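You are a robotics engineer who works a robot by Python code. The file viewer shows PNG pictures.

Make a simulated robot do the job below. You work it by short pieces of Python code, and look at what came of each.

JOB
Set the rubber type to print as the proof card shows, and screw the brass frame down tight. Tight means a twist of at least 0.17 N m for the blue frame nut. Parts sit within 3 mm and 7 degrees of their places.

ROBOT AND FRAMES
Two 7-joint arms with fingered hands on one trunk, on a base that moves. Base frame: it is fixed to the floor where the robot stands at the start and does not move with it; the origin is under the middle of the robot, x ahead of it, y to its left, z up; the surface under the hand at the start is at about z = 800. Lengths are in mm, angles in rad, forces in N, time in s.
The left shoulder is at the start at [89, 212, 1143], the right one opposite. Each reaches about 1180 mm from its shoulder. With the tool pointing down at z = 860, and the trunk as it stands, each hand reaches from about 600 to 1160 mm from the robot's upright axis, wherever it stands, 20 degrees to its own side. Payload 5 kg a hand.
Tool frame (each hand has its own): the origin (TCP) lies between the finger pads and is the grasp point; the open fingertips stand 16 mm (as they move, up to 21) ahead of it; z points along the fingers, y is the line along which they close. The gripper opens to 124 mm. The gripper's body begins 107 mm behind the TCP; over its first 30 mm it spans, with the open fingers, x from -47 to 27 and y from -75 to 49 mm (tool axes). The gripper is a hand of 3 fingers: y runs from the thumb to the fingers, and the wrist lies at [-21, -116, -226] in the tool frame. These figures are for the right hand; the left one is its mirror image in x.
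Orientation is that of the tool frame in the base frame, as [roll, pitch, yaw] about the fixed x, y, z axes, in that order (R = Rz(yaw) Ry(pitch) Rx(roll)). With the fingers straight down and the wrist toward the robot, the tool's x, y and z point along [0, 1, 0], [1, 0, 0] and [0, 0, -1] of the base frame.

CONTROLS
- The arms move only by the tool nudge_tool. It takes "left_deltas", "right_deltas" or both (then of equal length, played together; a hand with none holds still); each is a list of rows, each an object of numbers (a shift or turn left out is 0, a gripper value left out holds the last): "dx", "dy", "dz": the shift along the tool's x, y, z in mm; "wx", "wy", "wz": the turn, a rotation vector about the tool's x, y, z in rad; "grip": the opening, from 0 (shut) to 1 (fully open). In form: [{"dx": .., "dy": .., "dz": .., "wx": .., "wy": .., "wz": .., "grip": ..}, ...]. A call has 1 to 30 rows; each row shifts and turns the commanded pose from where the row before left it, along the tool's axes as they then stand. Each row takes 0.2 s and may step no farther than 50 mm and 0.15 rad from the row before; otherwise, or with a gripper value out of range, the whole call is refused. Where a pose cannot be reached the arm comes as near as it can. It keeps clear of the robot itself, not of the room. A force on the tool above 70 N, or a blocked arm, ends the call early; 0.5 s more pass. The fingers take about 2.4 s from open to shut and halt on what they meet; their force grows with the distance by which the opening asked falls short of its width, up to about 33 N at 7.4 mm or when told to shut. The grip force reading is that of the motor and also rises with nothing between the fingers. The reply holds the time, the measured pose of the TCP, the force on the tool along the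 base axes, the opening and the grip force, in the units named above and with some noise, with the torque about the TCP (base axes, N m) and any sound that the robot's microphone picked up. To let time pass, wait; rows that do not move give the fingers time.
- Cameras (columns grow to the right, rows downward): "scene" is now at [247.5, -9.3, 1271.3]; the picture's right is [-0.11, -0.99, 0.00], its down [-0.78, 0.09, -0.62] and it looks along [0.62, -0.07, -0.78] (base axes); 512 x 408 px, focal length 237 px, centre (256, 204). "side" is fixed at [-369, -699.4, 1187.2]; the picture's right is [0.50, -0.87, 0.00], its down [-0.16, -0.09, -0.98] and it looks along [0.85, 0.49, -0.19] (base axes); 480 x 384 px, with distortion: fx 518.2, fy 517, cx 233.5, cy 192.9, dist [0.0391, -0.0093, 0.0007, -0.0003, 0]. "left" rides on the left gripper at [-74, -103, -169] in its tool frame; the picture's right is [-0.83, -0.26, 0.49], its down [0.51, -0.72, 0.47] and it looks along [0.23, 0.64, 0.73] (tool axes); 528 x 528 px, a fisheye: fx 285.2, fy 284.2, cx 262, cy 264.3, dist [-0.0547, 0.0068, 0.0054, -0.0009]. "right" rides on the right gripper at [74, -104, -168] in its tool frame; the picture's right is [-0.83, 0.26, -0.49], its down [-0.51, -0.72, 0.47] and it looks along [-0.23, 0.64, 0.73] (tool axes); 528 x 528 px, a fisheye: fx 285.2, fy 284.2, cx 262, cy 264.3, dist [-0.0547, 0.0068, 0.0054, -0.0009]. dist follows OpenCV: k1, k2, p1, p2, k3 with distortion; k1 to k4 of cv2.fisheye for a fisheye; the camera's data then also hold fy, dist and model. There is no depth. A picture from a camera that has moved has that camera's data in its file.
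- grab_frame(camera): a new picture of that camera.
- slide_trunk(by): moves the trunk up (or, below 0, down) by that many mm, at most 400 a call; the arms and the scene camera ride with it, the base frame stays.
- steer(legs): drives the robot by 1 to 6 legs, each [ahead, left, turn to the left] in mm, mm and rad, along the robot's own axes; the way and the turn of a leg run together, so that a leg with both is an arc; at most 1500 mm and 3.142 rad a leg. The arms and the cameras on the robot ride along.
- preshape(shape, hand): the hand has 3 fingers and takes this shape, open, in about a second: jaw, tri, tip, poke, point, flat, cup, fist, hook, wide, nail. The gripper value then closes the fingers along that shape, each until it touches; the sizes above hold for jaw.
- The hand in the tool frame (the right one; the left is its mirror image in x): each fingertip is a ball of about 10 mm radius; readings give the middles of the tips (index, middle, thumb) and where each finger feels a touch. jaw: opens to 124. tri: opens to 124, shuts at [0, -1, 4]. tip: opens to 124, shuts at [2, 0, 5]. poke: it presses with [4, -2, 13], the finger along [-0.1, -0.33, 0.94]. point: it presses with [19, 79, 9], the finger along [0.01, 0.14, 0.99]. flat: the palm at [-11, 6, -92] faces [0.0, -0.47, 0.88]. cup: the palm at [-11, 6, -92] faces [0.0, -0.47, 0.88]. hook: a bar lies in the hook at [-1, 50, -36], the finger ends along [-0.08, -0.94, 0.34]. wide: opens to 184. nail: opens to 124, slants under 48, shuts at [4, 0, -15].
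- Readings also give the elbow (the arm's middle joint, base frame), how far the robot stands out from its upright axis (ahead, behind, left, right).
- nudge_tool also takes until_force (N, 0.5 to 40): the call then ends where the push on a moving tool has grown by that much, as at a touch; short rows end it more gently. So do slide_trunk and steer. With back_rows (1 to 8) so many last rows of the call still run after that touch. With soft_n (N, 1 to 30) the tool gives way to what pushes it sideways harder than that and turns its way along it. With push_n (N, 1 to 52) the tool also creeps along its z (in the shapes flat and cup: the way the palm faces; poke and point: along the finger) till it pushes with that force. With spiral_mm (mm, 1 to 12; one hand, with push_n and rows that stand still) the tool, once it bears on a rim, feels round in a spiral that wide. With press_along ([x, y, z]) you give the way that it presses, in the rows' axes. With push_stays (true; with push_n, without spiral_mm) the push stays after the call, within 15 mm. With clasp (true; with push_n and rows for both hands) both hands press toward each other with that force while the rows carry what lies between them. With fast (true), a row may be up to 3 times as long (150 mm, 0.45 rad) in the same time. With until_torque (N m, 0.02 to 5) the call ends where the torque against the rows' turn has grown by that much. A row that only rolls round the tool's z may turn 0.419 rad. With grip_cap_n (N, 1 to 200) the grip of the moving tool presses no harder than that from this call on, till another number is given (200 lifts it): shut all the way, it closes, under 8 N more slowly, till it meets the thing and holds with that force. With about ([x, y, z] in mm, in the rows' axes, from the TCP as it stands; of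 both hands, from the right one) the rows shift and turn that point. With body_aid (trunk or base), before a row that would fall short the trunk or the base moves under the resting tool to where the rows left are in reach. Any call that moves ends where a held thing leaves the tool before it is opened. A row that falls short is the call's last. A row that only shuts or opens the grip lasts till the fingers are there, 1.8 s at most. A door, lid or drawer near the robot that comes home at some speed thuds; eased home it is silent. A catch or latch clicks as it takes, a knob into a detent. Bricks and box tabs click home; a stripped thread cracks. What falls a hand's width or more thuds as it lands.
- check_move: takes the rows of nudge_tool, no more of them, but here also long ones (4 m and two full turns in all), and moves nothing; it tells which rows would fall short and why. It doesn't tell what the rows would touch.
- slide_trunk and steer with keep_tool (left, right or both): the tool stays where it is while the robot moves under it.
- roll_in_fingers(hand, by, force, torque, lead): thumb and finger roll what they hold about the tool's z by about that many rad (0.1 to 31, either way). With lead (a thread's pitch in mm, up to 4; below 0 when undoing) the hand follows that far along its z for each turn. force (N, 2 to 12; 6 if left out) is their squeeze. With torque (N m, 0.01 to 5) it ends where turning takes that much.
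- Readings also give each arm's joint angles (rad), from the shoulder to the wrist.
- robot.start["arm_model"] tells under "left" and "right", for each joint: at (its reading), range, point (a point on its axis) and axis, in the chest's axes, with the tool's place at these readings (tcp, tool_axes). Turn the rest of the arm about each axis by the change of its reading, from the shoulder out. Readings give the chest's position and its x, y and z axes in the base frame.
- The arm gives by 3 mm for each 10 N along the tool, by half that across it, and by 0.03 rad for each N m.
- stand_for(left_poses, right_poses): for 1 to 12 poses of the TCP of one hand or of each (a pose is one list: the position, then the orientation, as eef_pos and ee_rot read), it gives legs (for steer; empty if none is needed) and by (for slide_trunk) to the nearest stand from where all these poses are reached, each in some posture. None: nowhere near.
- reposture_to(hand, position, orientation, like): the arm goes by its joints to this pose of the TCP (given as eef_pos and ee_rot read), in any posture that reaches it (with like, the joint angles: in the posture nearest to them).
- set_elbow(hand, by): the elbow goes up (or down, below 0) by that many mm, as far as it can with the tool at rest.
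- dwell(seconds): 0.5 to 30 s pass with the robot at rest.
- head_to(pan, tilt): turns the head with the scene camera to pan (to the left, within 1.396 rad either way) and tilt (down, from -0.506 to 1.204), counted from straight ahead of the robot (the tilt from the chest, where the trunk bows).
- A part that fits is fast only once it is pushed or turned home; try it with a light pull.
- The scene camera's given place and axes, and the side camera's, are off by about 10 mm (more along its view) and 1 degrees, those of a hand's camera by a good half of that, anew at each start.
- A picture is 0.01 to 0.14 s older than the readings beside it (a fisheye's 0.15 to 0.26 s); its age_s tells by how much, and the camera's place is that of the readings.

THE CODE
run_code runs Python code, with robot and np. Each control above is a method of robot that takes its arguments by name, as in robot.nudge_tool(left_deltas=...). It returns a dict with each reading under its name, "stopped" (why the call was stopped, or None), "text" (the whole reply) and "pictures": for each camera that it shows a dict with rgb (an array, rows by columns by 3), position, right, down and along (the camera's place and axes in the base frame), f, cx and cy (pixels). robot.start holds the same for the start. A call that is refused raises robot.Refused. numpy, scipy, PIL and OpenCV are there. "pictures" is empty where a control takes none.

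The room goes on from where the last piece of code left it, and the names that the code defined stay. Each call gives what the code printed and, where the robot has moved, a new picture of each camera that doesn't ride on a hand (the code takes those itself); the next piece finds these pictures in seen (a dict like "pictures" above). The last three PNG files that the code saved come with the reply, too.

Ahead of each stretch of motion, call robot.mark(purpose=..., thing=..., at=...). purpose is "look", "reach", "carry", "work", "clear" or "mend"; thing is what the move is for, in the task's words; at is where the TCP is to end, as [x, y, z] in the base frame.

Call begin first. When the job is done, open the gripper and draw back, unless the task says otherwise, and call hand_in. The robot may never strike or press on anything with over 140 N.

Request:
begin()

```text
The code runs in /workdir/runs/start0.
t: 0.0
left_eef_pos: [804.9, 215.2, 1089.5]
left_ee_rot: [-3.141, 0.0, 1.571]
left_contact_force: [0.9, -0.5, -0.6]
left_torque: [0.01, -0.05, -0.02]
left_finger_gap: 123.5
left_finger_force: 0.1
left_shape: jaw
left_fingertips: [[-8.9, 71.7, 4.1], [15.8, 70.4, 4.4], [0.9, -72.0, 1.7]]
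left_joint angles: [1.733, 0.599, -0.555, 1.812, 0.792, -1.895, 0.63]
left_elbow: [472.4, 465.5, 1005.7]
right_eef_pos: [684.1, -368.4, 1053.1]
right_ee_rot: [-3.141, -0.001, 1.571]
right_contact_force: [-0.3, -0.1, 0.4]
right_torque: [0.03, 0.01, -0.01]
right_finger_gap: 123.4
right_finger_force: 0.1
right_shape: jaw
right_fingertips: [[9.5, 71.7, 4.3], [-16.6, 72.2, 5.7], [0.5, -71.8, 2.1]]
right_joint angles: [1.536, 1.127, -0.489, 2.077, -2.011, 1.651, -2.478]
right_elbow: [285.9, -639.9, 1041.8]
trunk travel left (down, up): [-335.0, 229.0]
robot x, y, heading: [2.5, 1.6, -0.004]
stands out: [900.0, 288.0, 561.0, 732.0]
chest position: [71.6, -0.3, 1155.5]
chest axes: [[0.8357, 0.0, -0.5492], [0.0, 1.0, 0.0], [0.5492, 0.0, 0.8357]]
head pan, tilt: [-0.11, 0.895]
at 0 s; pictures: scene, side
```

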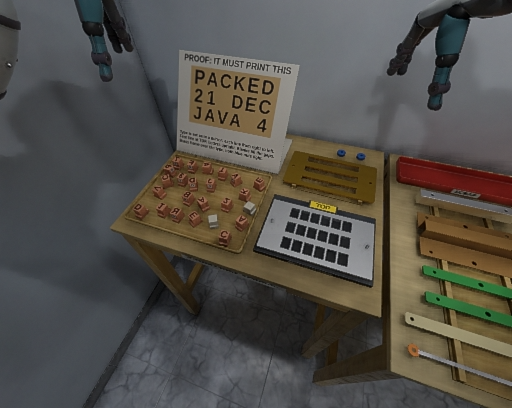

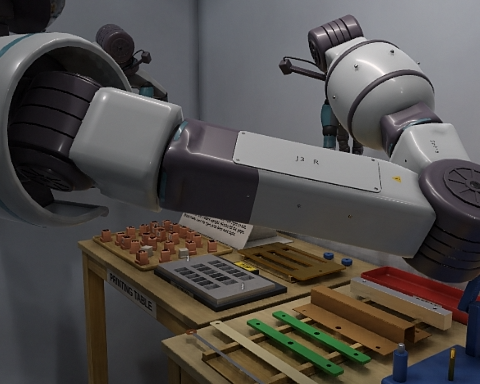

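```python
import cv2, json, os
from PIL import Image
print(os.getcwd())
print(robot.start.keys())
for k,v in robot.start.items():
    if k not in('pictures',): print(k, v)
P={}
for c in ['scene','left','right','side']:
    r=robot.grab_frame(camera=c)
    P[c]=r['pictures'][c]
    print(c,{k:v for k,v in P[c].items() if k!='rgb'})
def save(a,n,s=1,box=None):
    im=Image.fromarray(a)
    if box: im=im.crop(box)
    if s!=1: im=im.resize((int(im.width*s),int(im.height*s)),Image.LANCZOS)
    im.save(n)
save(P['scene']['rgb'],'a.png',4,(100,40,400,300))
save(P['left']['rgb'],'b.png',2)
save(P['right']['rgb'],'c.png',2)
```

```text
/workdir/runs/start0
dict_keys(['stopped', 'text', 't', 'left_eef_pos', 'left_ee_rot', 'left_contact_force', 'left_torque', 'left_finger_gap', 'left_finger_force', 'left_shape', 'left_fingertips', 'left_joint angles', 'left_elbow', 'right_eef_pos', 'right_ee_rot', 'right_contact_force', 'right_torque', 'right_finger_gap', 'right_finger_force', 'right_shape', 'right_fingertips', 'right_joint angles', 'right_elbow', 'trunk travel left (down, up)', 'robot x, y, heading', 'stands out', 'chest position', 'chest axes', 'head pan, tilt', 'pictures', 'arm_model'])
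stopped None
text t: 0.0
left_eef_pos: [804.9, 215.2, 1089.5]
left_ee_rot: [-3.141, 0.0, 1.571]
left_contact_force: [0.9, -0.5, -0.6]
left_torque: [0.01, -0.05, -0.02]
left_finger_gap: 123.5
left_finger_force: 0.1
left_shape: jaw
left_fingertips: [[-8.9, 71.7, 4.1], [15.8, 70.4, 4.4], [0.9, -72.0, 1.7]]
left_joint angles: [1.733, 0.599, -0.555, 1.812, 0.792, -1.895, 0.63]
left_elbow: [472.4, 465.5, 1005.7]
right_eef_pos: [684.1, -368.4, 1053.1]
right_ee_rot: [-3.141, -0.001, 1.571]
right_contact_force: [-0.3, -0.1, 0.4]
right_torque: [0.03, 0.01, -0.01]
right_finger_gap: 123.4
right_finger_force: 0.1
right_shape: jaw
right_fingertips: [[9.5, 71.7, 4.3], [-16.6, 72.2, 5.7], [0.5, -71.8, 2.1]]
right_joint angles: [1.536, 1.127, -0.489, 2.077, -2.011, 1.651, -2.478]
right_elbow: [285.9, -639.9, 1041.8]
trunk travel left (down, up): [-335.0, 229.0]
robot x, y, heading: [2.5, 1.6, -0.004]
stands out: [900.0, 288.0, 561.0, 732.0]
chest position: [71.6, -0.3, 1155.5]
chest axes: [[0.8357, 0.0, -0.5492], [0.0, 1.0, 0.0], [0.5492, 0.0, 0.8357]]
head pan, tilt: [-0.11, 0.895]
t 0.0
left_eef_pos [804.9, 215.2, 1089.5]
left_ee_rot [-3.141, 0.0, 1.571]
left_contact_force [0.9, -0.5, -0.6]
left_torque [0.01, -0.05, -0.02]
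left_finger_gap 123.5
left_finger_force 0.1
left_shape jaw
left_fingertips [[-8.9, 71.7, 4.1], [15.8, 70.4, 4.4], [0.9, -72.0, 1.7]]
left_joint angles [1.733, 0.599, -0.555, 1.812, 0.792, -1.895, 0.63]
left_elbow [472.4, 465.5, 1005.7]
right_eef_pos [684.1, -368.4, 1053.1]
right_ee_rot [-3.141, -0.001, 1.571]
right_contact_force [-0.3, -0.1, 0.4]
right_torque [0.03, 0.01, -0.01]
right_finger_gap 123.4
right_finger_force 0.1
right_shape jaw
right_fingertips [[9.5, 71.7, 4.3], [-16.6, 72.2, 5.7], [0.5, -71.8, 2.1]]
right_joint angles [1.536, 1.127, -0.489, 2.077, -2.011, 1.651, -2.478]
right_elbow [285.9, -639.9, 1041.8]
trunk travel left (down, up) [-335.0, 229.0]
robot x, y, heading [2.5, 1.6, -0.004]
stands out [900.0, 288.0, 561.0, 732.0]
chest position [71.6, -0.3, 1155.5]
chest axes [[0.8357, 0.0, -0.5492], [0.0, 1.0, 0.0], [0.5492, 0.0, 0.8357]]
head pan, tilt [-0.11, 0.895]
arm_model {'left': {'at': [1.73241, 0.599, -0.55589, 1.812, 0.79186, -1.8956, 0.62954], 'range': [[-1.15192, 2.96706], [-0.40143, 2.56563], [-2.56563, 2.56563], [0.03491, 2.51327], [-2.86234, 2.86234], [-2.00713, 2.00713], [-3.00197, 3.00197]], 'point': [[20.0, 127.9, 0.0], [20.0, 211.7, 0.0], [137.0, 292.6, 19.1], [415.6, 465.8, 95.4], [439.4, 402.9, 224.8], [426.7, 235.4, 473.7], [478.5, 235.4, 455.1]], 'axis': [[0.0, -1.0, 0.0], [-0.1609, 0.0, 0.987], [-0.8152, -0.5638, -0.1329], [0.5576, -0.7016, -0.4437], [0.0423, 0.5579, -0.8289], [-0.1982, -0.8084, -0.5542], [-0.9415, -0.0001, 0.3369]], 'slides': [False, False, False, False, False, False, False], 'tcp': [647.3, 214.0, 348.8], 'tool_axes': [[-0.0001, 1.0, -0.0001], [0.8357, 0.0002, 0.5492], [0.5492, 0.0, -0.8357]]}, 'right': {'at': [1.53606, 1.12678, -0.48852, 2.07659, -2.0101, 1.65021, -2.47819], 'range': [[-1.15192, 2.96706], [-0.40143,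 2.56563], [-2.56563, 2.56563], [0.03491, 2.51327], [-2.86234, 2.86234], [-2.00713, 2.00713], [-3.00197, 3.00197]], 'point': [[20.0, -128.0, 0.0], [20.0, -211.7, 0.0], [81.6, -341.3, -2.1], [241.7, -636.5, 24.0], [289.8, -574.6, 146.9], [346.7, -390.3, 377.1], [398.5, -390.3, 358.6]], 'axis': [[0.0, -1.0, 0.0], [-0.0347, 0.0, -0.9994], [0.4293, -0.903, -0.0149], [-0.7806, -0.3793, 0.4967], [0.1894, 0.6139, 0.7663], [-0.207, 0.7879, -0.58], [0.9418, -0.0001, -0.3363]], 'slides': [False, False, False, False, False, False, False], 'tcp': [567.4, -368.9, 252.3], 'tool_axes': [[0.0001, 1.0, 0.0], [0.8353, -0.0001, 0.5498], [0.5498, -0.0001, -0.8353]]}}
scene {'position': array([ 247.5,   -9.3, 1271.3]), 'right': array([-0.1098, -0.994 ,  0.    ]), 'down': array([-0.7761,  0.0857, -0.6248]), 'along': array([ 0.621 , -0.0686, -0.7808]), 'f': 236.6, 'cx': 256.0, 'cy': 204.0, 'age_s': 0.039}
left {'position': array([ 700.6,  140.6, 1258.1]), 'right': array([-0.2623, -0.8302, -0.4919]), 'down': array([-0.7223,  0.5069, -0.4705]), 'along': array([ 0.6399,  0.2318, -0.7326]), 'f': 285.2, 'cx': 262.0, 'cy': 264.3, 'fy': 284.2, 'dist': array([-0.0547,  0.0068,  0.0054, -0.0009]), 'model': 'fisheye', 'age_s': 0.237}
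right {'position': array([ 578.8, -294.6, 1221.3]), 'right': array([ 0.2602, -0.83  ,  0.4934]), 'down': array([-0.7214, -0.5068, -0.472 ]), 'along': array([ 0.6418, -0.233 , -0.7306]), 'f': 285.2, 'cx': 262.0, 'cy': 264.3, 'fy': 284.2, 'dist': array([-0.0547,  0.0068,  0.0054, -0.0009]), 'model': 'fisheye', 'age_s': 0.187}
side {'position': array([-369. , -699.4, 1187.2]), 'right': array([ 0.4954, -0.8687,  0.    ]), 'down': array([-0.1643, -0.0937, -0.9819]), 'along': array([ 0.853 ,  0.4864, -0.1892]), 'f': 518.2, 'cx': 233.5, 'cy': 192.9, 'fy': 517.0, 'dist': array([ 0.0391, -0.0093,  0.0007, -0.0003,  0.    ]), 'model': 'radial', 'age_s': 0.036}
at 0 s; pictures: a.png, b.png, c.png
```

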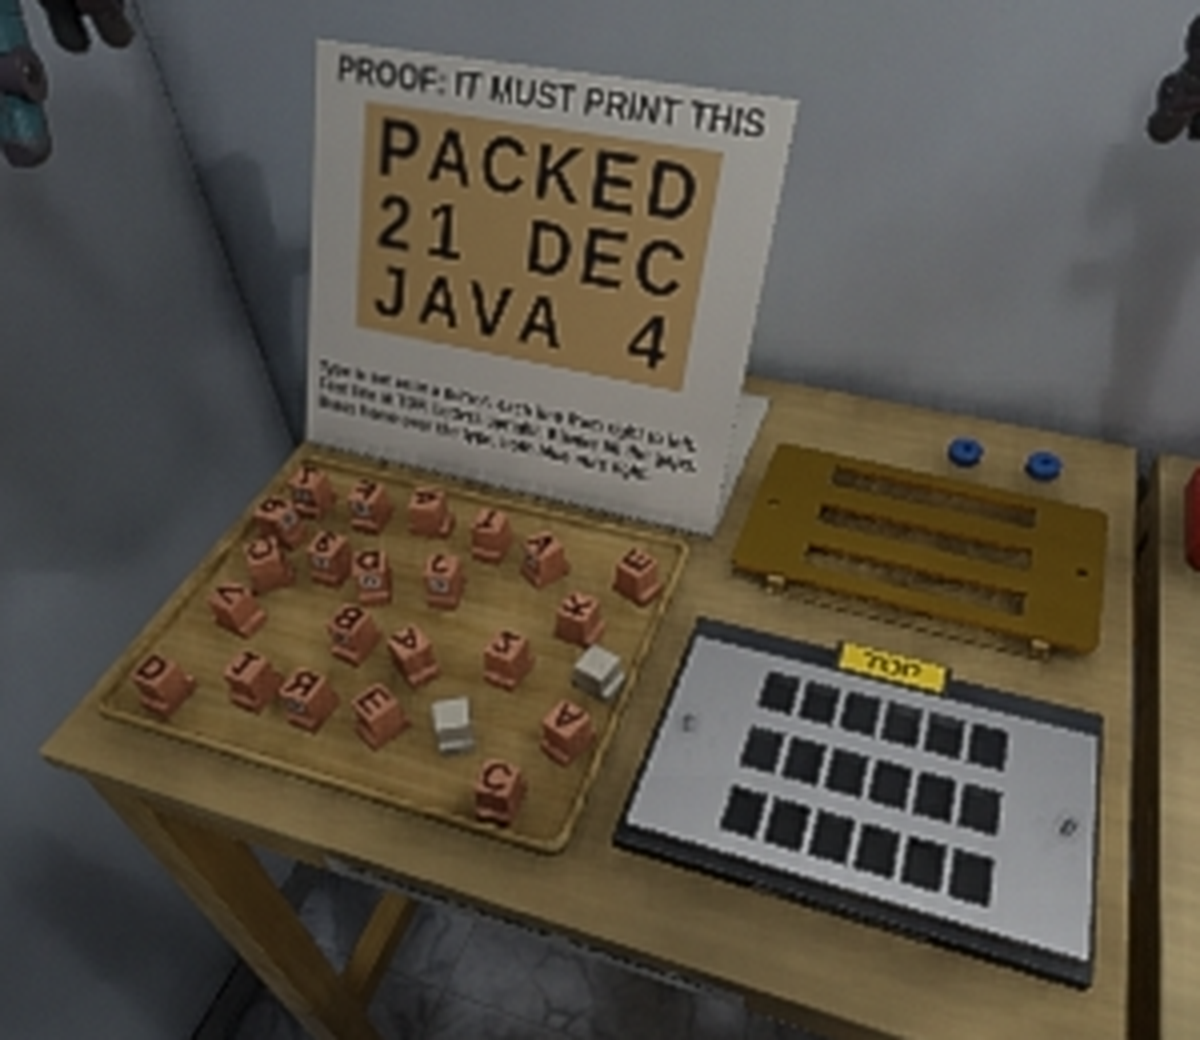

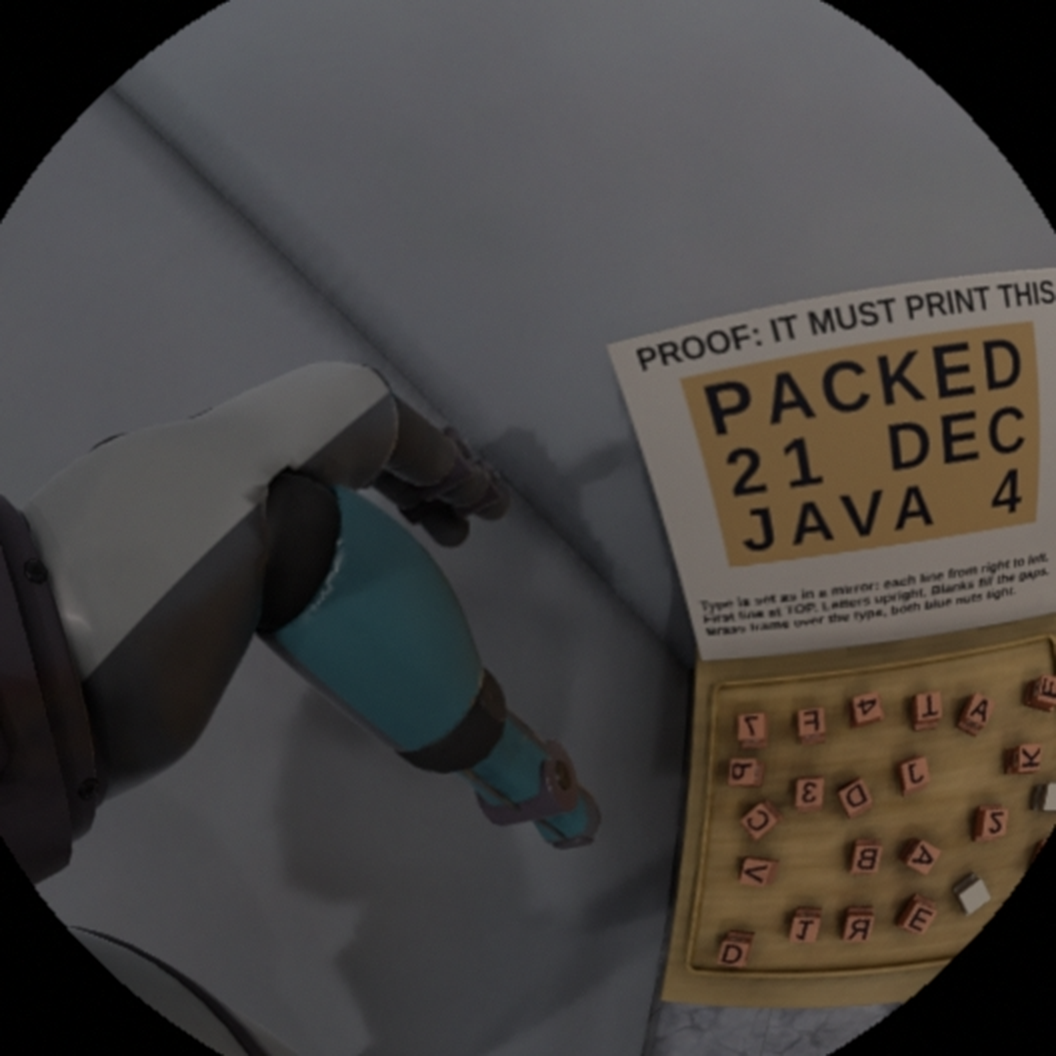

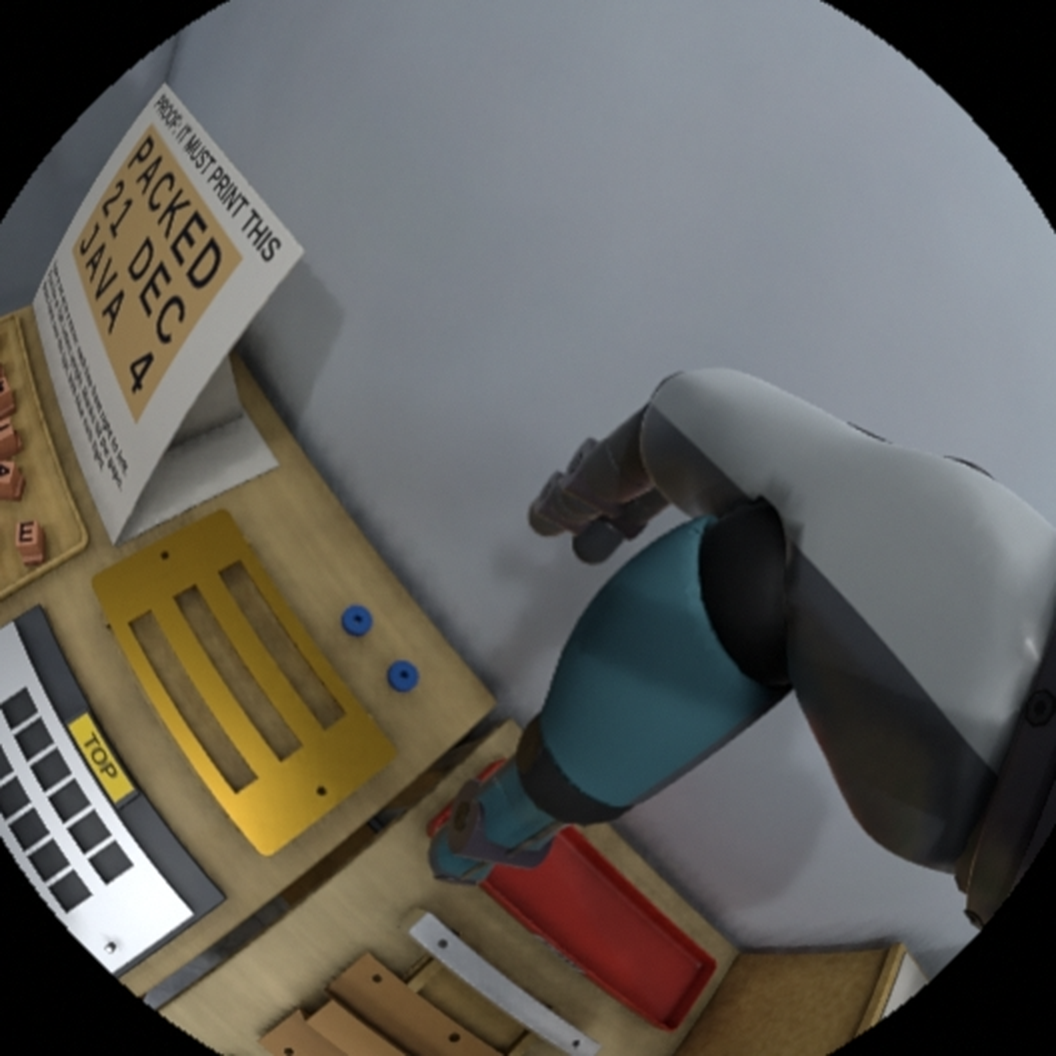

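```python
from scipy.spatial.transform import Rotation as Rot
def grab(c,n=1):
    acc=None
    for i in range(n):
        r=robot.grab_frame(camera=c); p=r['pictures'][c]
        acc=p['rgb'].astype(np.float32) if acc is None else acc+p['rgb']
    p=dict(p); p['rgb']=np.clip(acc/n+0.5,0,255).astype(np.uint8); p['f32']=acc/n
    p['r']={k:v for k,v in r.items() if k not in('pictures',)}
    p['name']=c
    return p
def camR(p): return np.array([p['right'],p['down'],p['along']],float)
def proj(p,X):
    X=np.asarray(X,float); sh=X.shape[:-1]
    Xc=(X.reshape(-1,3)-p['position'])@camR(p).T
    fy=p.get('fy',p['f'])
    if p.get('model')=='fisheye':
        r=np.hypot(Xc[:,0],Xc[:,1]); th=np.arctan2(r,Xc[:,2]); k=p['dist']
        td=th*(1+k[0]*th**2+k[1]*th**4+k[2]*th**6+k[3]*th**8)
        s=td/np.maximum(r,1e-9); x=Xc[:,0]*s; y=Xc[:,1]*s
    else:
        x=Xc[:,0]/Xc[:,2]; y=Xc[:,1]/Xc[:,2]
        if p.get('model')=='radial':
            k1,k2,p1,p2,k3=p['dist']; r2=x*x+y*y; q=1+k1*r2+k2*r2**2+k3*r2**3
            x,y=x*q+2*p1*x*y+p2*(r2+2*x*x), y*q+p1*(r2+2*y*y)+2*p2*x*y
    return np.stack([p['f']*x+p['cx'],fy*y+p['cy']],-1).reshape(sh+(2,))
def ray(p,uv):
    u,v=uv; fy=p.get('fy',p['f']); x=(u-p['cx'])/p['f']; y=(v-p['cy'])/fy
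    if p.get('model')=='fisheye':
        td=np.hypot(x,y); th=td; k=p['dist']
        for i in range(20): th=td/(1+k[0]*th**2+k[1]*th**4+k[2]*th**6+k[3]*th**8)
        d=np.array([x/td*np.sin(th),y/td*np.sin(th),np.cos(th)])
    else:
        if p.get('model')=='radial':
            K=np.array([[p['f'],0,p['cx']],[0,fy,p['cy']],[0,0,1]])
            x,y=cv2.undistortPoints(np.array([[[u,v]]],float),K,np.array(p['dist']))[0,0]
        d=np.array([x,y,1.]); d/=np.linalg.norm(d)
    d=camR(p).T@d
    return d/np.linalg.norm(d)
def onz(p,uv,z):
    d=ray(p,uv); return p['position']+d*(z-p['position'][2])/d[2]
def tri(obs):
    A=np.zeros((3,3)); b=np.zeros(3)
    for p,uv in obs:
        d=ray(p,uv); M=np.eye(3)-np.outer(d,d); A+=M; b+=M@p['position']
    X=np.linalg.solve(A,b)
    return X,[np.round(proj(p,X)-np.array(uv),1) for p,uv in obs]
def rect(p,z,x0,x1,y0,y1,s=4,grid=0,gain=1.0):
    # picture: up = +x, left = +y
    xs=x1-(np.arange(int((x1-x0)*s))+0.5)/s; ys=y1-(np.arange(int((y1-y0)*s))+0.5)/s
    Yg,Xg=np.meshgrid(ys,xs)
    uv=proj(p,np.stack([Xg,Yg,np.full_like(Xg,z)],-1)).astype(np.float32)
    src=p['f32'].astype(np.float32) if 'f32' in p else p['rgb'].astype(np.float32)
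    im=cv2.remap(src,uv[...,0],uv[...,1],cv2.INTER_CUBIC)
    im=np.clip(im*gain,0,255).astype(np.uint8).copy()
    if grid:
        for x in np.arange(np.ceil(x0/grid)*grid,x1,grid):
            r=int((x1-x)*s); cv2.line(im,(0,r),(12,r),(0,255,0),1); cv2.putText(im,str(int(x)),(14,r+4),0,0.4,(0,255,0),1)
            for y in np.arange(np.ceil(y0/grid)*grid,y1,grid):
                c=int((y1-y)*s); cv2.circle(im,(c,r),1,(0,255,0),-1)
        for y in np.arange(np.ceil(y0/grid)*grid,y1,grid):
            c=int((y1-y)*s); cv2.line(im,(c,0),(c,12),(0,255,0),1); cv2.putText(im,str(int(y)),(c-12,24),0,0.4,(0,255,0),1)
    return im
S0=grab('scene',12); L0=grab('left',12); R0=grab('right',12); D0=grab('side',12)
save(rect(S0,825,420,800,-260,300,2.4,20,1.3),'a.png')
save(rect(L0,825,480,760,0,300,4,20,2),'b.png')
save(D0['rgb'],'c.png',5,(70,190,370,330))
print(S0['r']['t'])
```

```text
Traceback (most recent call last):
  File "code2", line 68, in <module>
    print(S0['r']['t'])
          ~~~~~~~^^^^^
KeyError: 't'
at 0 s; pictures: a.png, b.png, c.png
```

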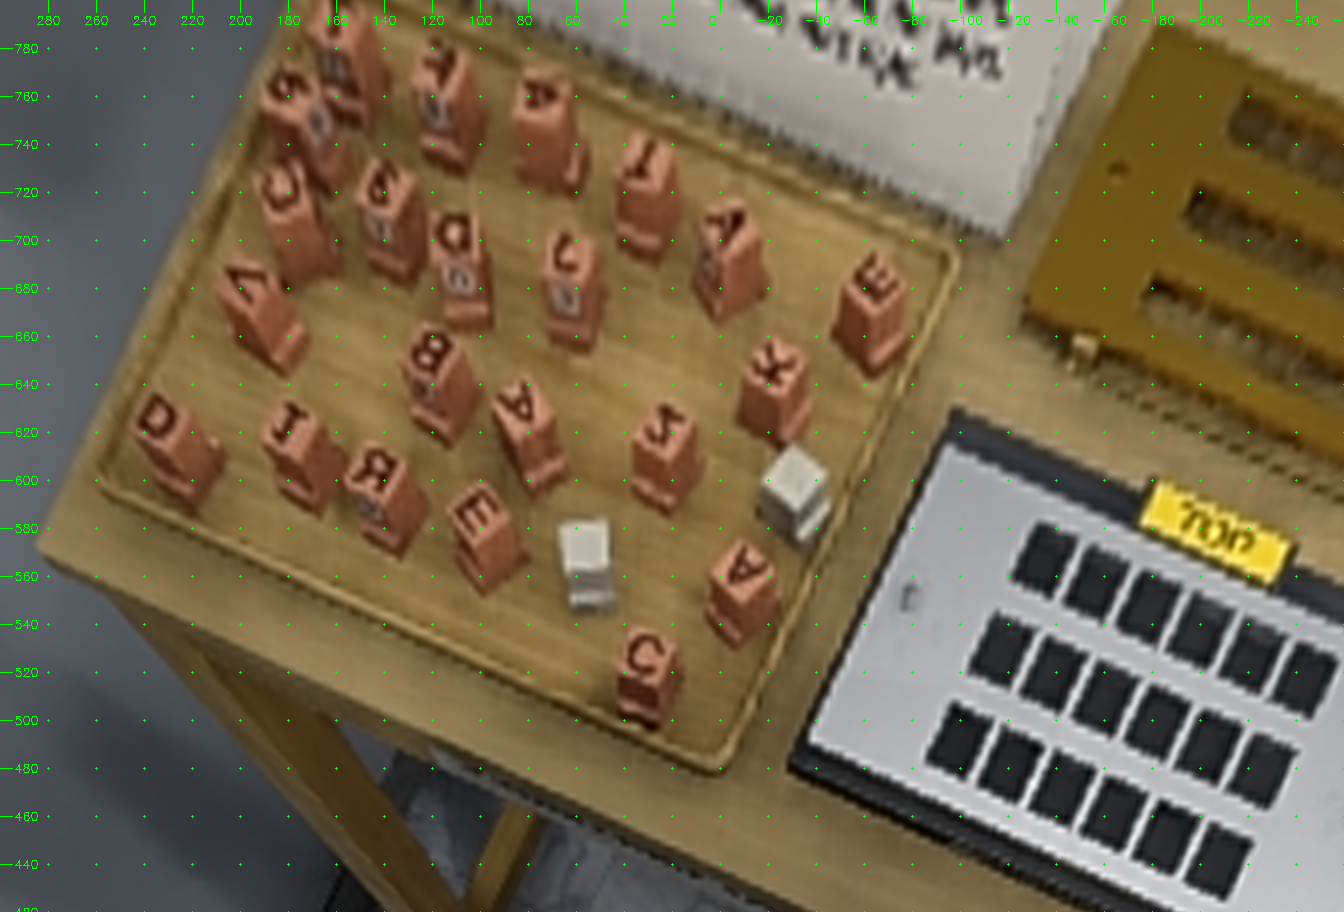

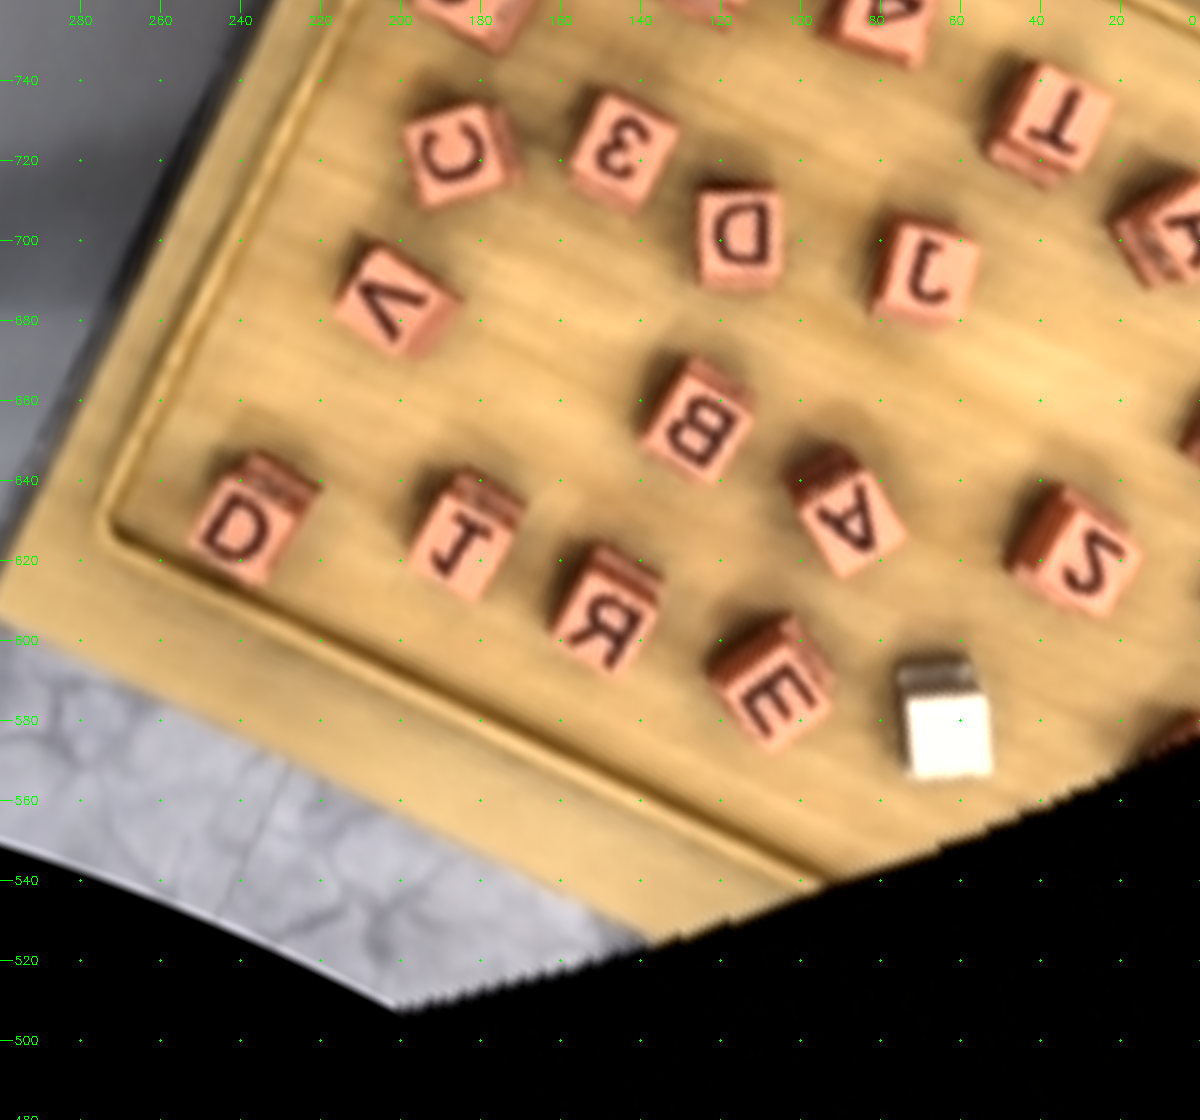

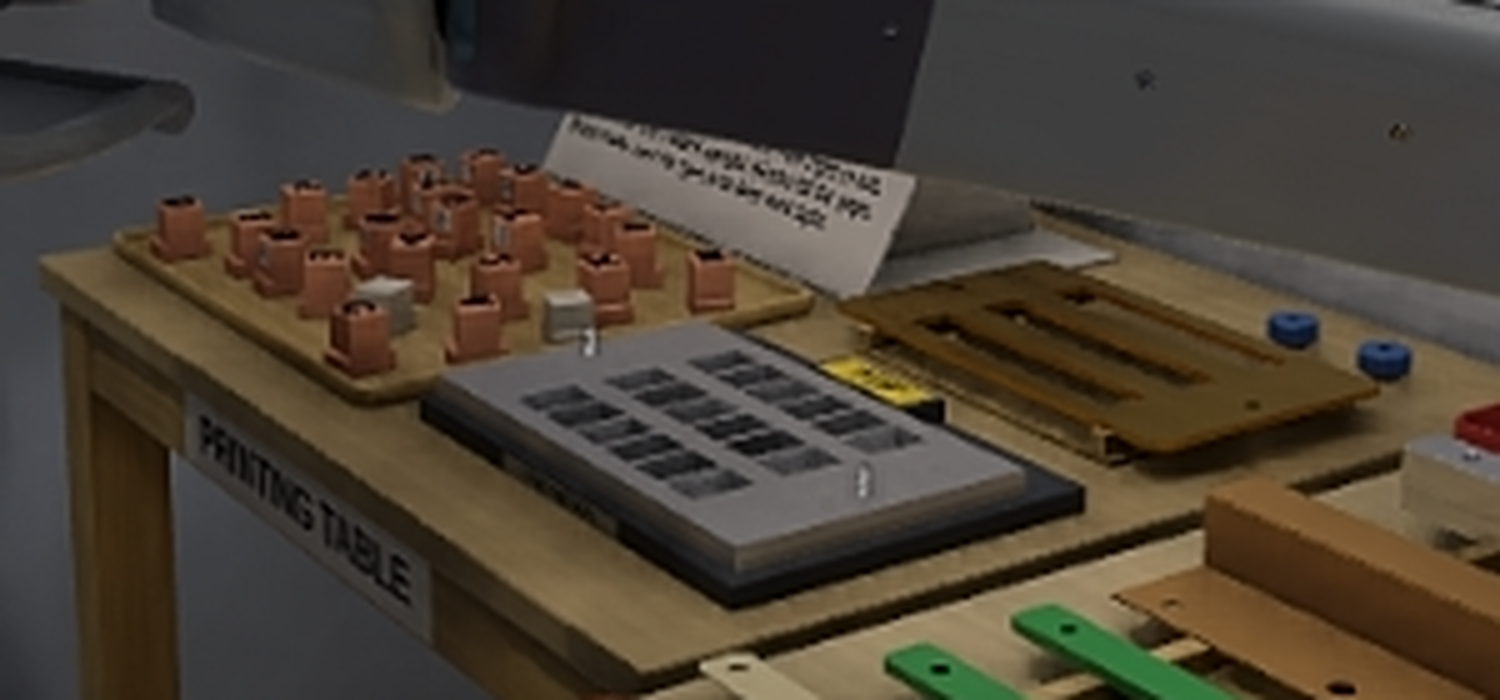

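```python
print(S0['r'].keys())
save(rect(L0,825,540,830,-90,280,3.4,20,1.7),'a.png')
save(rect(R0,815,380,850,-420,0,2.6,20,1.0),'b.png')
save(rect(S0,815,340,850,-420,0,2.6,20,1.3),'c.png')
```

```text
dict_keys(['stopped', 'text', 'taken'])
at 0 s; pictures: a.png, b.png, c.png
```

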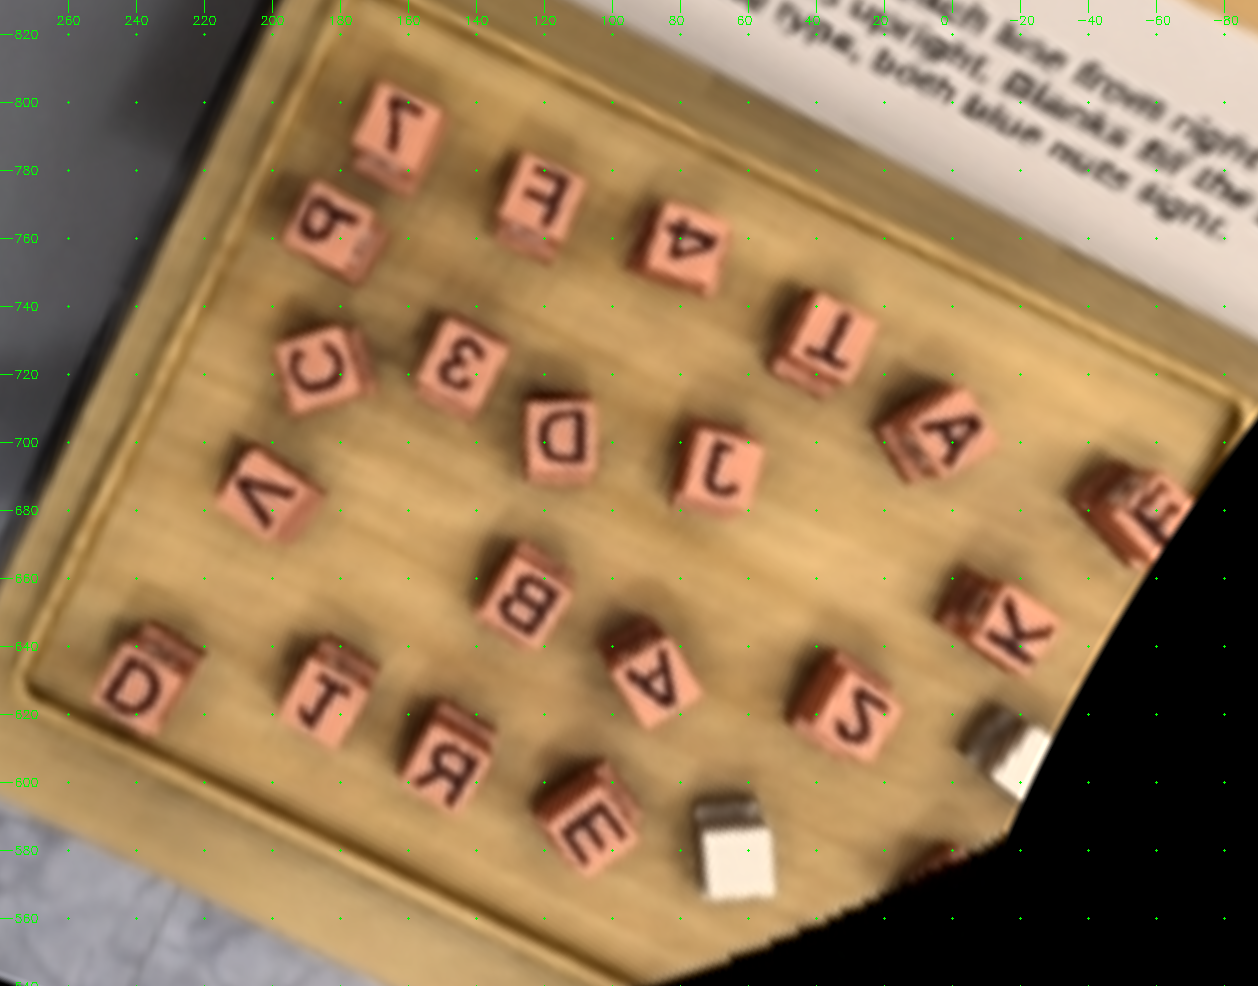

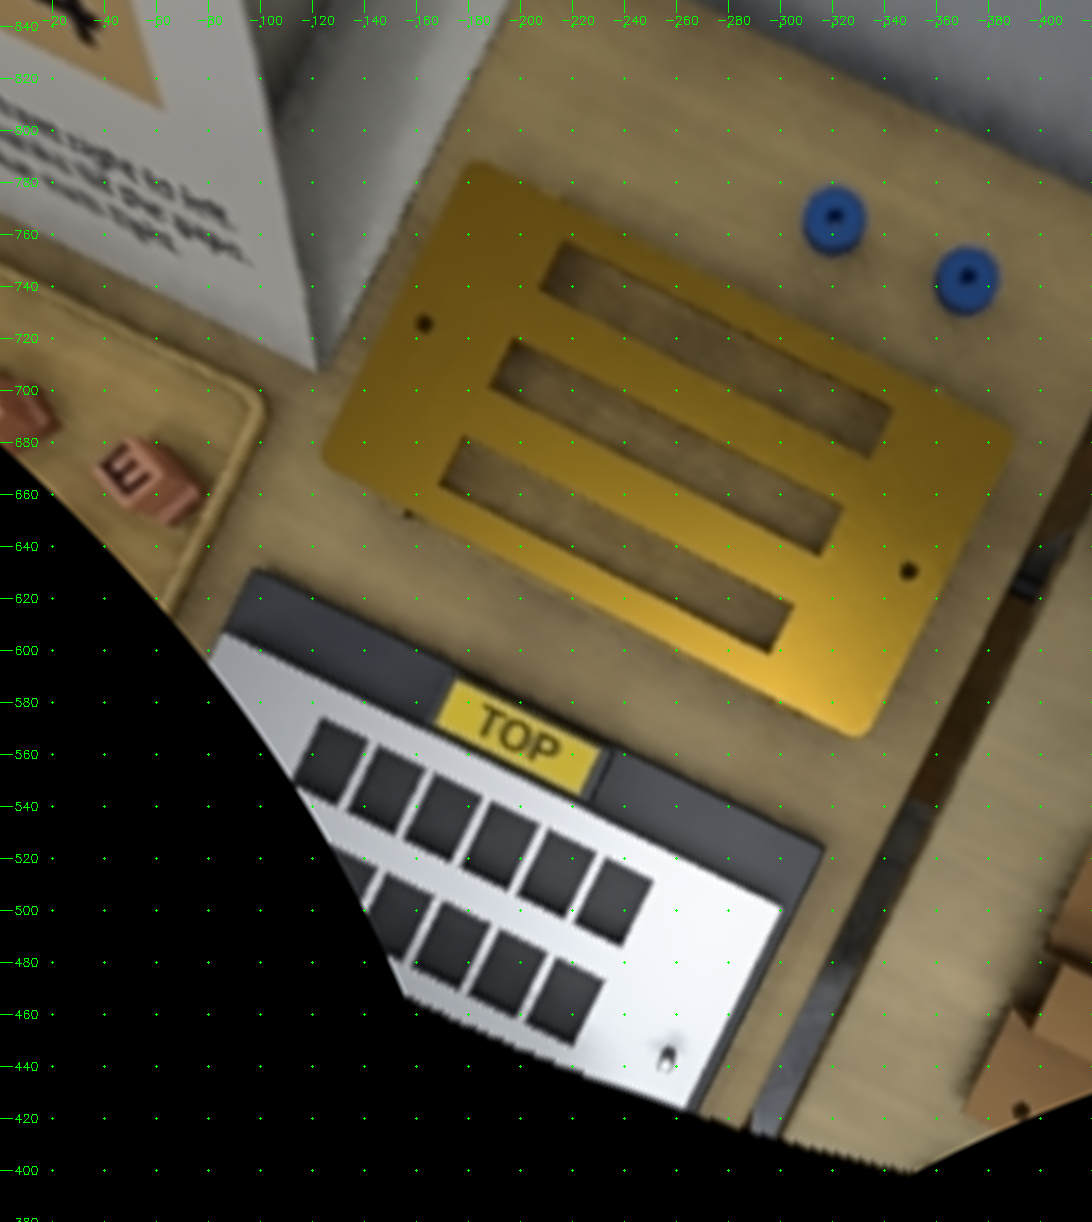

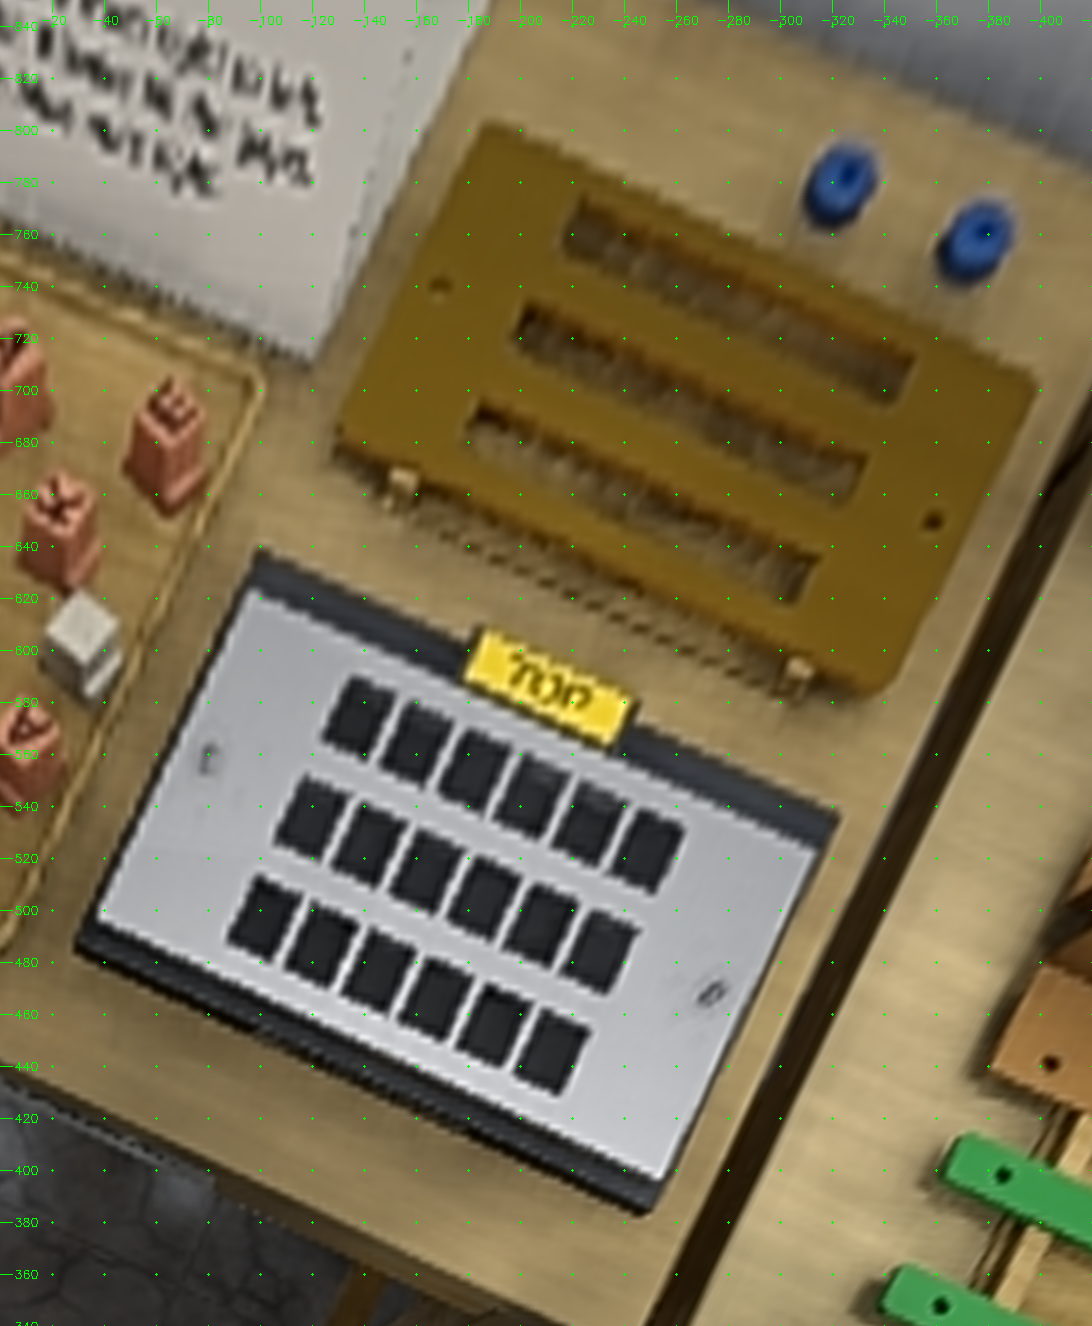

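```python
AM=robot.start['arm_model']
def rodr(a,t):
    K=np.array([[0,-a[2],a[1]],[a[2],0,-a[0]],[-a[1],a[0],0]])
    return np.eye(3)+np.sin(t)*K+(1-np.cos(t))*K@K
class Arm:
    def __init__(s,h):
        m=AM[h]; s.at=np.array(m['at']); s.rng=np.array(m['range']); s.pt=np.array(m['point']); s.ax=np.array(m['axis']); s.ax/=np.linalg.norm(s.ax,axis=1)[:,None]
        s.tcp=np.array(m['tcp']); s.R=Rot.from_matrix(np.array(m['tool_axes']).T).as_matrix()
    def fk(s,q,C):
        R=C[1].copy(); t=C[0].copy(); P=[];A=[]
        for i in range(7):
            P.append(R@s.pt[i]+t); A.append(R@s.ax[i])
            Ri=rodr(s.ax[i],q[i]-s.at[i]); t=t+R@(s.pt[i]-Ri@s.pt[i]); R=R@Ri
        return R@s.tcp+t,R@s.R,np.array(P),np.array(A)
    def ik(s,p,R,C,q0,it=80,center=0.05):
        q=np.array(q0,float); mid=s.rng.mean(1); half=(s.rng[:,1]-s.rng[:,0])/2
        for k in range(it):
            pp,RR,P,A=s.fk(q,C)
            e=np.r_[(p-pp)/300,Rot.from_matrix(R@RR.T).as_rotvec()]
            J=np.vstack([np.cross(A,pp-P).T/300,A.T])
            x=(q-mid)/half; w=1/(1+ 20*np.clip(np.abs(x)-0.7,0,1)**2*10)
            Jp=(w[:,None]*J.T)@np.linalg.inv(J@(w[:,None]*J.T)+1e-4*np.eye(6))
            g=-center*x**5*3
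            dq=Jp@e+(np.eye(7)-Jp@J)@g*(k<it-8)
            n=np.abs(dq).max()
            if n>0.25: dq*=0.25/n
            q=np.clip(q+dq,s.rng[:,0]+0.01,s.rng[:,1]-0.01)
            if n<2e-4: break
        pp,RR,P,A=s.fk(q,C)
        return q,np.linalg.norm(p-pp),np.linalg.norm(Rot.from_matrix(R@RR.T).as_rotvec()),P
    def margin(s,q): return np.minimum(q-s.rng[:,0],s.rng[:,1]-q)
AR=Arm('right'); AL=Arm('left')
def chest(r): return (np.array(r['chest position']),np.array(r['chest axes']).T)
C0=chest(robot.start)
print(AR.fk(robot.start['right_joint angles'],C0)[:3])
print(AL.fk(robot.start['left_joint angles'],C0)[:3])
TH=np.radians(-25.5)
def T2B(u,v,z=0): return np.array([u*np.cos(TH)-v*np.sin(TH),u*np.sin(TH)+v*np.cos(TH),z])
def B2T(X): return np.array([X[0]*np.cos(TH)+X[1]*np.sin(TH),-X[0]*np.sin(TH)+X[1]*np.cos(TH),X[2]])
# table corners, wall foot lines
for n,uv,z in [('tbl FL',(110.5,227.5),800),('tbl BR',(384,152),800),('tbl FR',(381,316),800),('floor L1',(110,358),0),('floor L2',(160,288),0),('floor L3',(78,405),0)]:
    print(n,B2T(onz(S0,uv,z)).round())
for n,o in [('cardTL',[(S0,(179.3,50)),(L0,(304,172.5)),(R0,(82.5,42))]),('cardTR',[(S0,(299.5,65.5)),(R0,(152,125.5))]),('cardBR',[(S0,(279,173)),(R0,(58,271))]),('cardBL',[(S0,(176.5,150)),(L0,(351,330))]),('tblFL',[(S0,(110.5,227.5)),(L0,(331,500))]),('tblBR',[(S0,(384,152)),(R0,(247,352))])]:
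    X,e=tri(o); print(n,B2T(X).round(),e)
save(S0['rgb'],'a.png',2.5)
save(D0['rgb'],'b.png',2.5)
```

```text
(array([ 684.19501124, -369.40997   , 1054.47874196]), array([[ 7.33594366e-04,  1.00000725e+00,  3.13156482e-04],
       [ 9.99998855e-01, -7.33173668e-04, -1.32376174e-03],
       [-1.32354174e-03,  3.14127228e-04, -1.00000664e+00]]), array([[  88.314     , -128.3       , 1144.516     ],
       [  88.314     , -212.        , 1144.516     ],
       [ 138.61439477, -341.61355673, 1108.94376895],
       [ 286.69362565, -636.84203145, 1042.84273292],
       [ 394.39556335, -574.87688527, 1119.06941256],
       [ 568.37446071, -390.45457371, 1280.0561957 ],
       [ 601.48560044, -390.53055499, 1236.13373643]]))
(array([ 804.2592194 ,  213.74607845, 1092.33545358]), array([[-5.21996771e-04,  1.00000631e+00,  1.49896852e-03],
       [ 9.99999014e-01,  5.23946247e-04, -1.30309245e-03],
       [-1.30388604e-03,  1.49828683e-03, -1.00000559e+00]]), array([[  88.314     ,  127.6       , 1144.516     ],
       [  88.314     ,  211.4       , 1144.516     ],
       [ 196.60909493,  292.3       , 1096.28535571],
       [ 471.38454714,  465.52240994, 1007.22582573],
       [ 562.25563646,  402.71349951, 1102.43589864],
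       [ 688.15340758,  235.39562806, 1317.66640717],
       [ 721.293449  ,  235.35069149, 1273.72347296]]))
tbl FL [403. 524. 800.]
tbl BR [909. -84. 800.]
tbl FR [409. -84. 800.]
floor L1 [128. 763.   0.]
floor L2 [474. 729.   0.]
floor L3 [-48. 775.   0.]
cardTL [ 839.  530. 1035.] [array([-0.5, -0.3]), array([1.6, 2.7]), array([ 1.5, -1.2])]
cardTR [ 826.  198. 1040.] [array([0.2, 0.7]), array([ 0.2, -1.4])]
cardBR [694. 194. 817.] [array([0.1, 0.1]), array([-0. , -0.2])]
cardBL [713. 536. 792.] [array([-0.4,  0.1]), array([ 0.6, -0.6])]
tblFL [406. 540. 787.] [array([-2.1,  0.2]), array([ 2.2, -1.3])]
tblBR [871. -77. 825.] [array([1. , 0.3]), array([-0.9, -1.6])]
at 0 s; pictures: a.png, b.png
```

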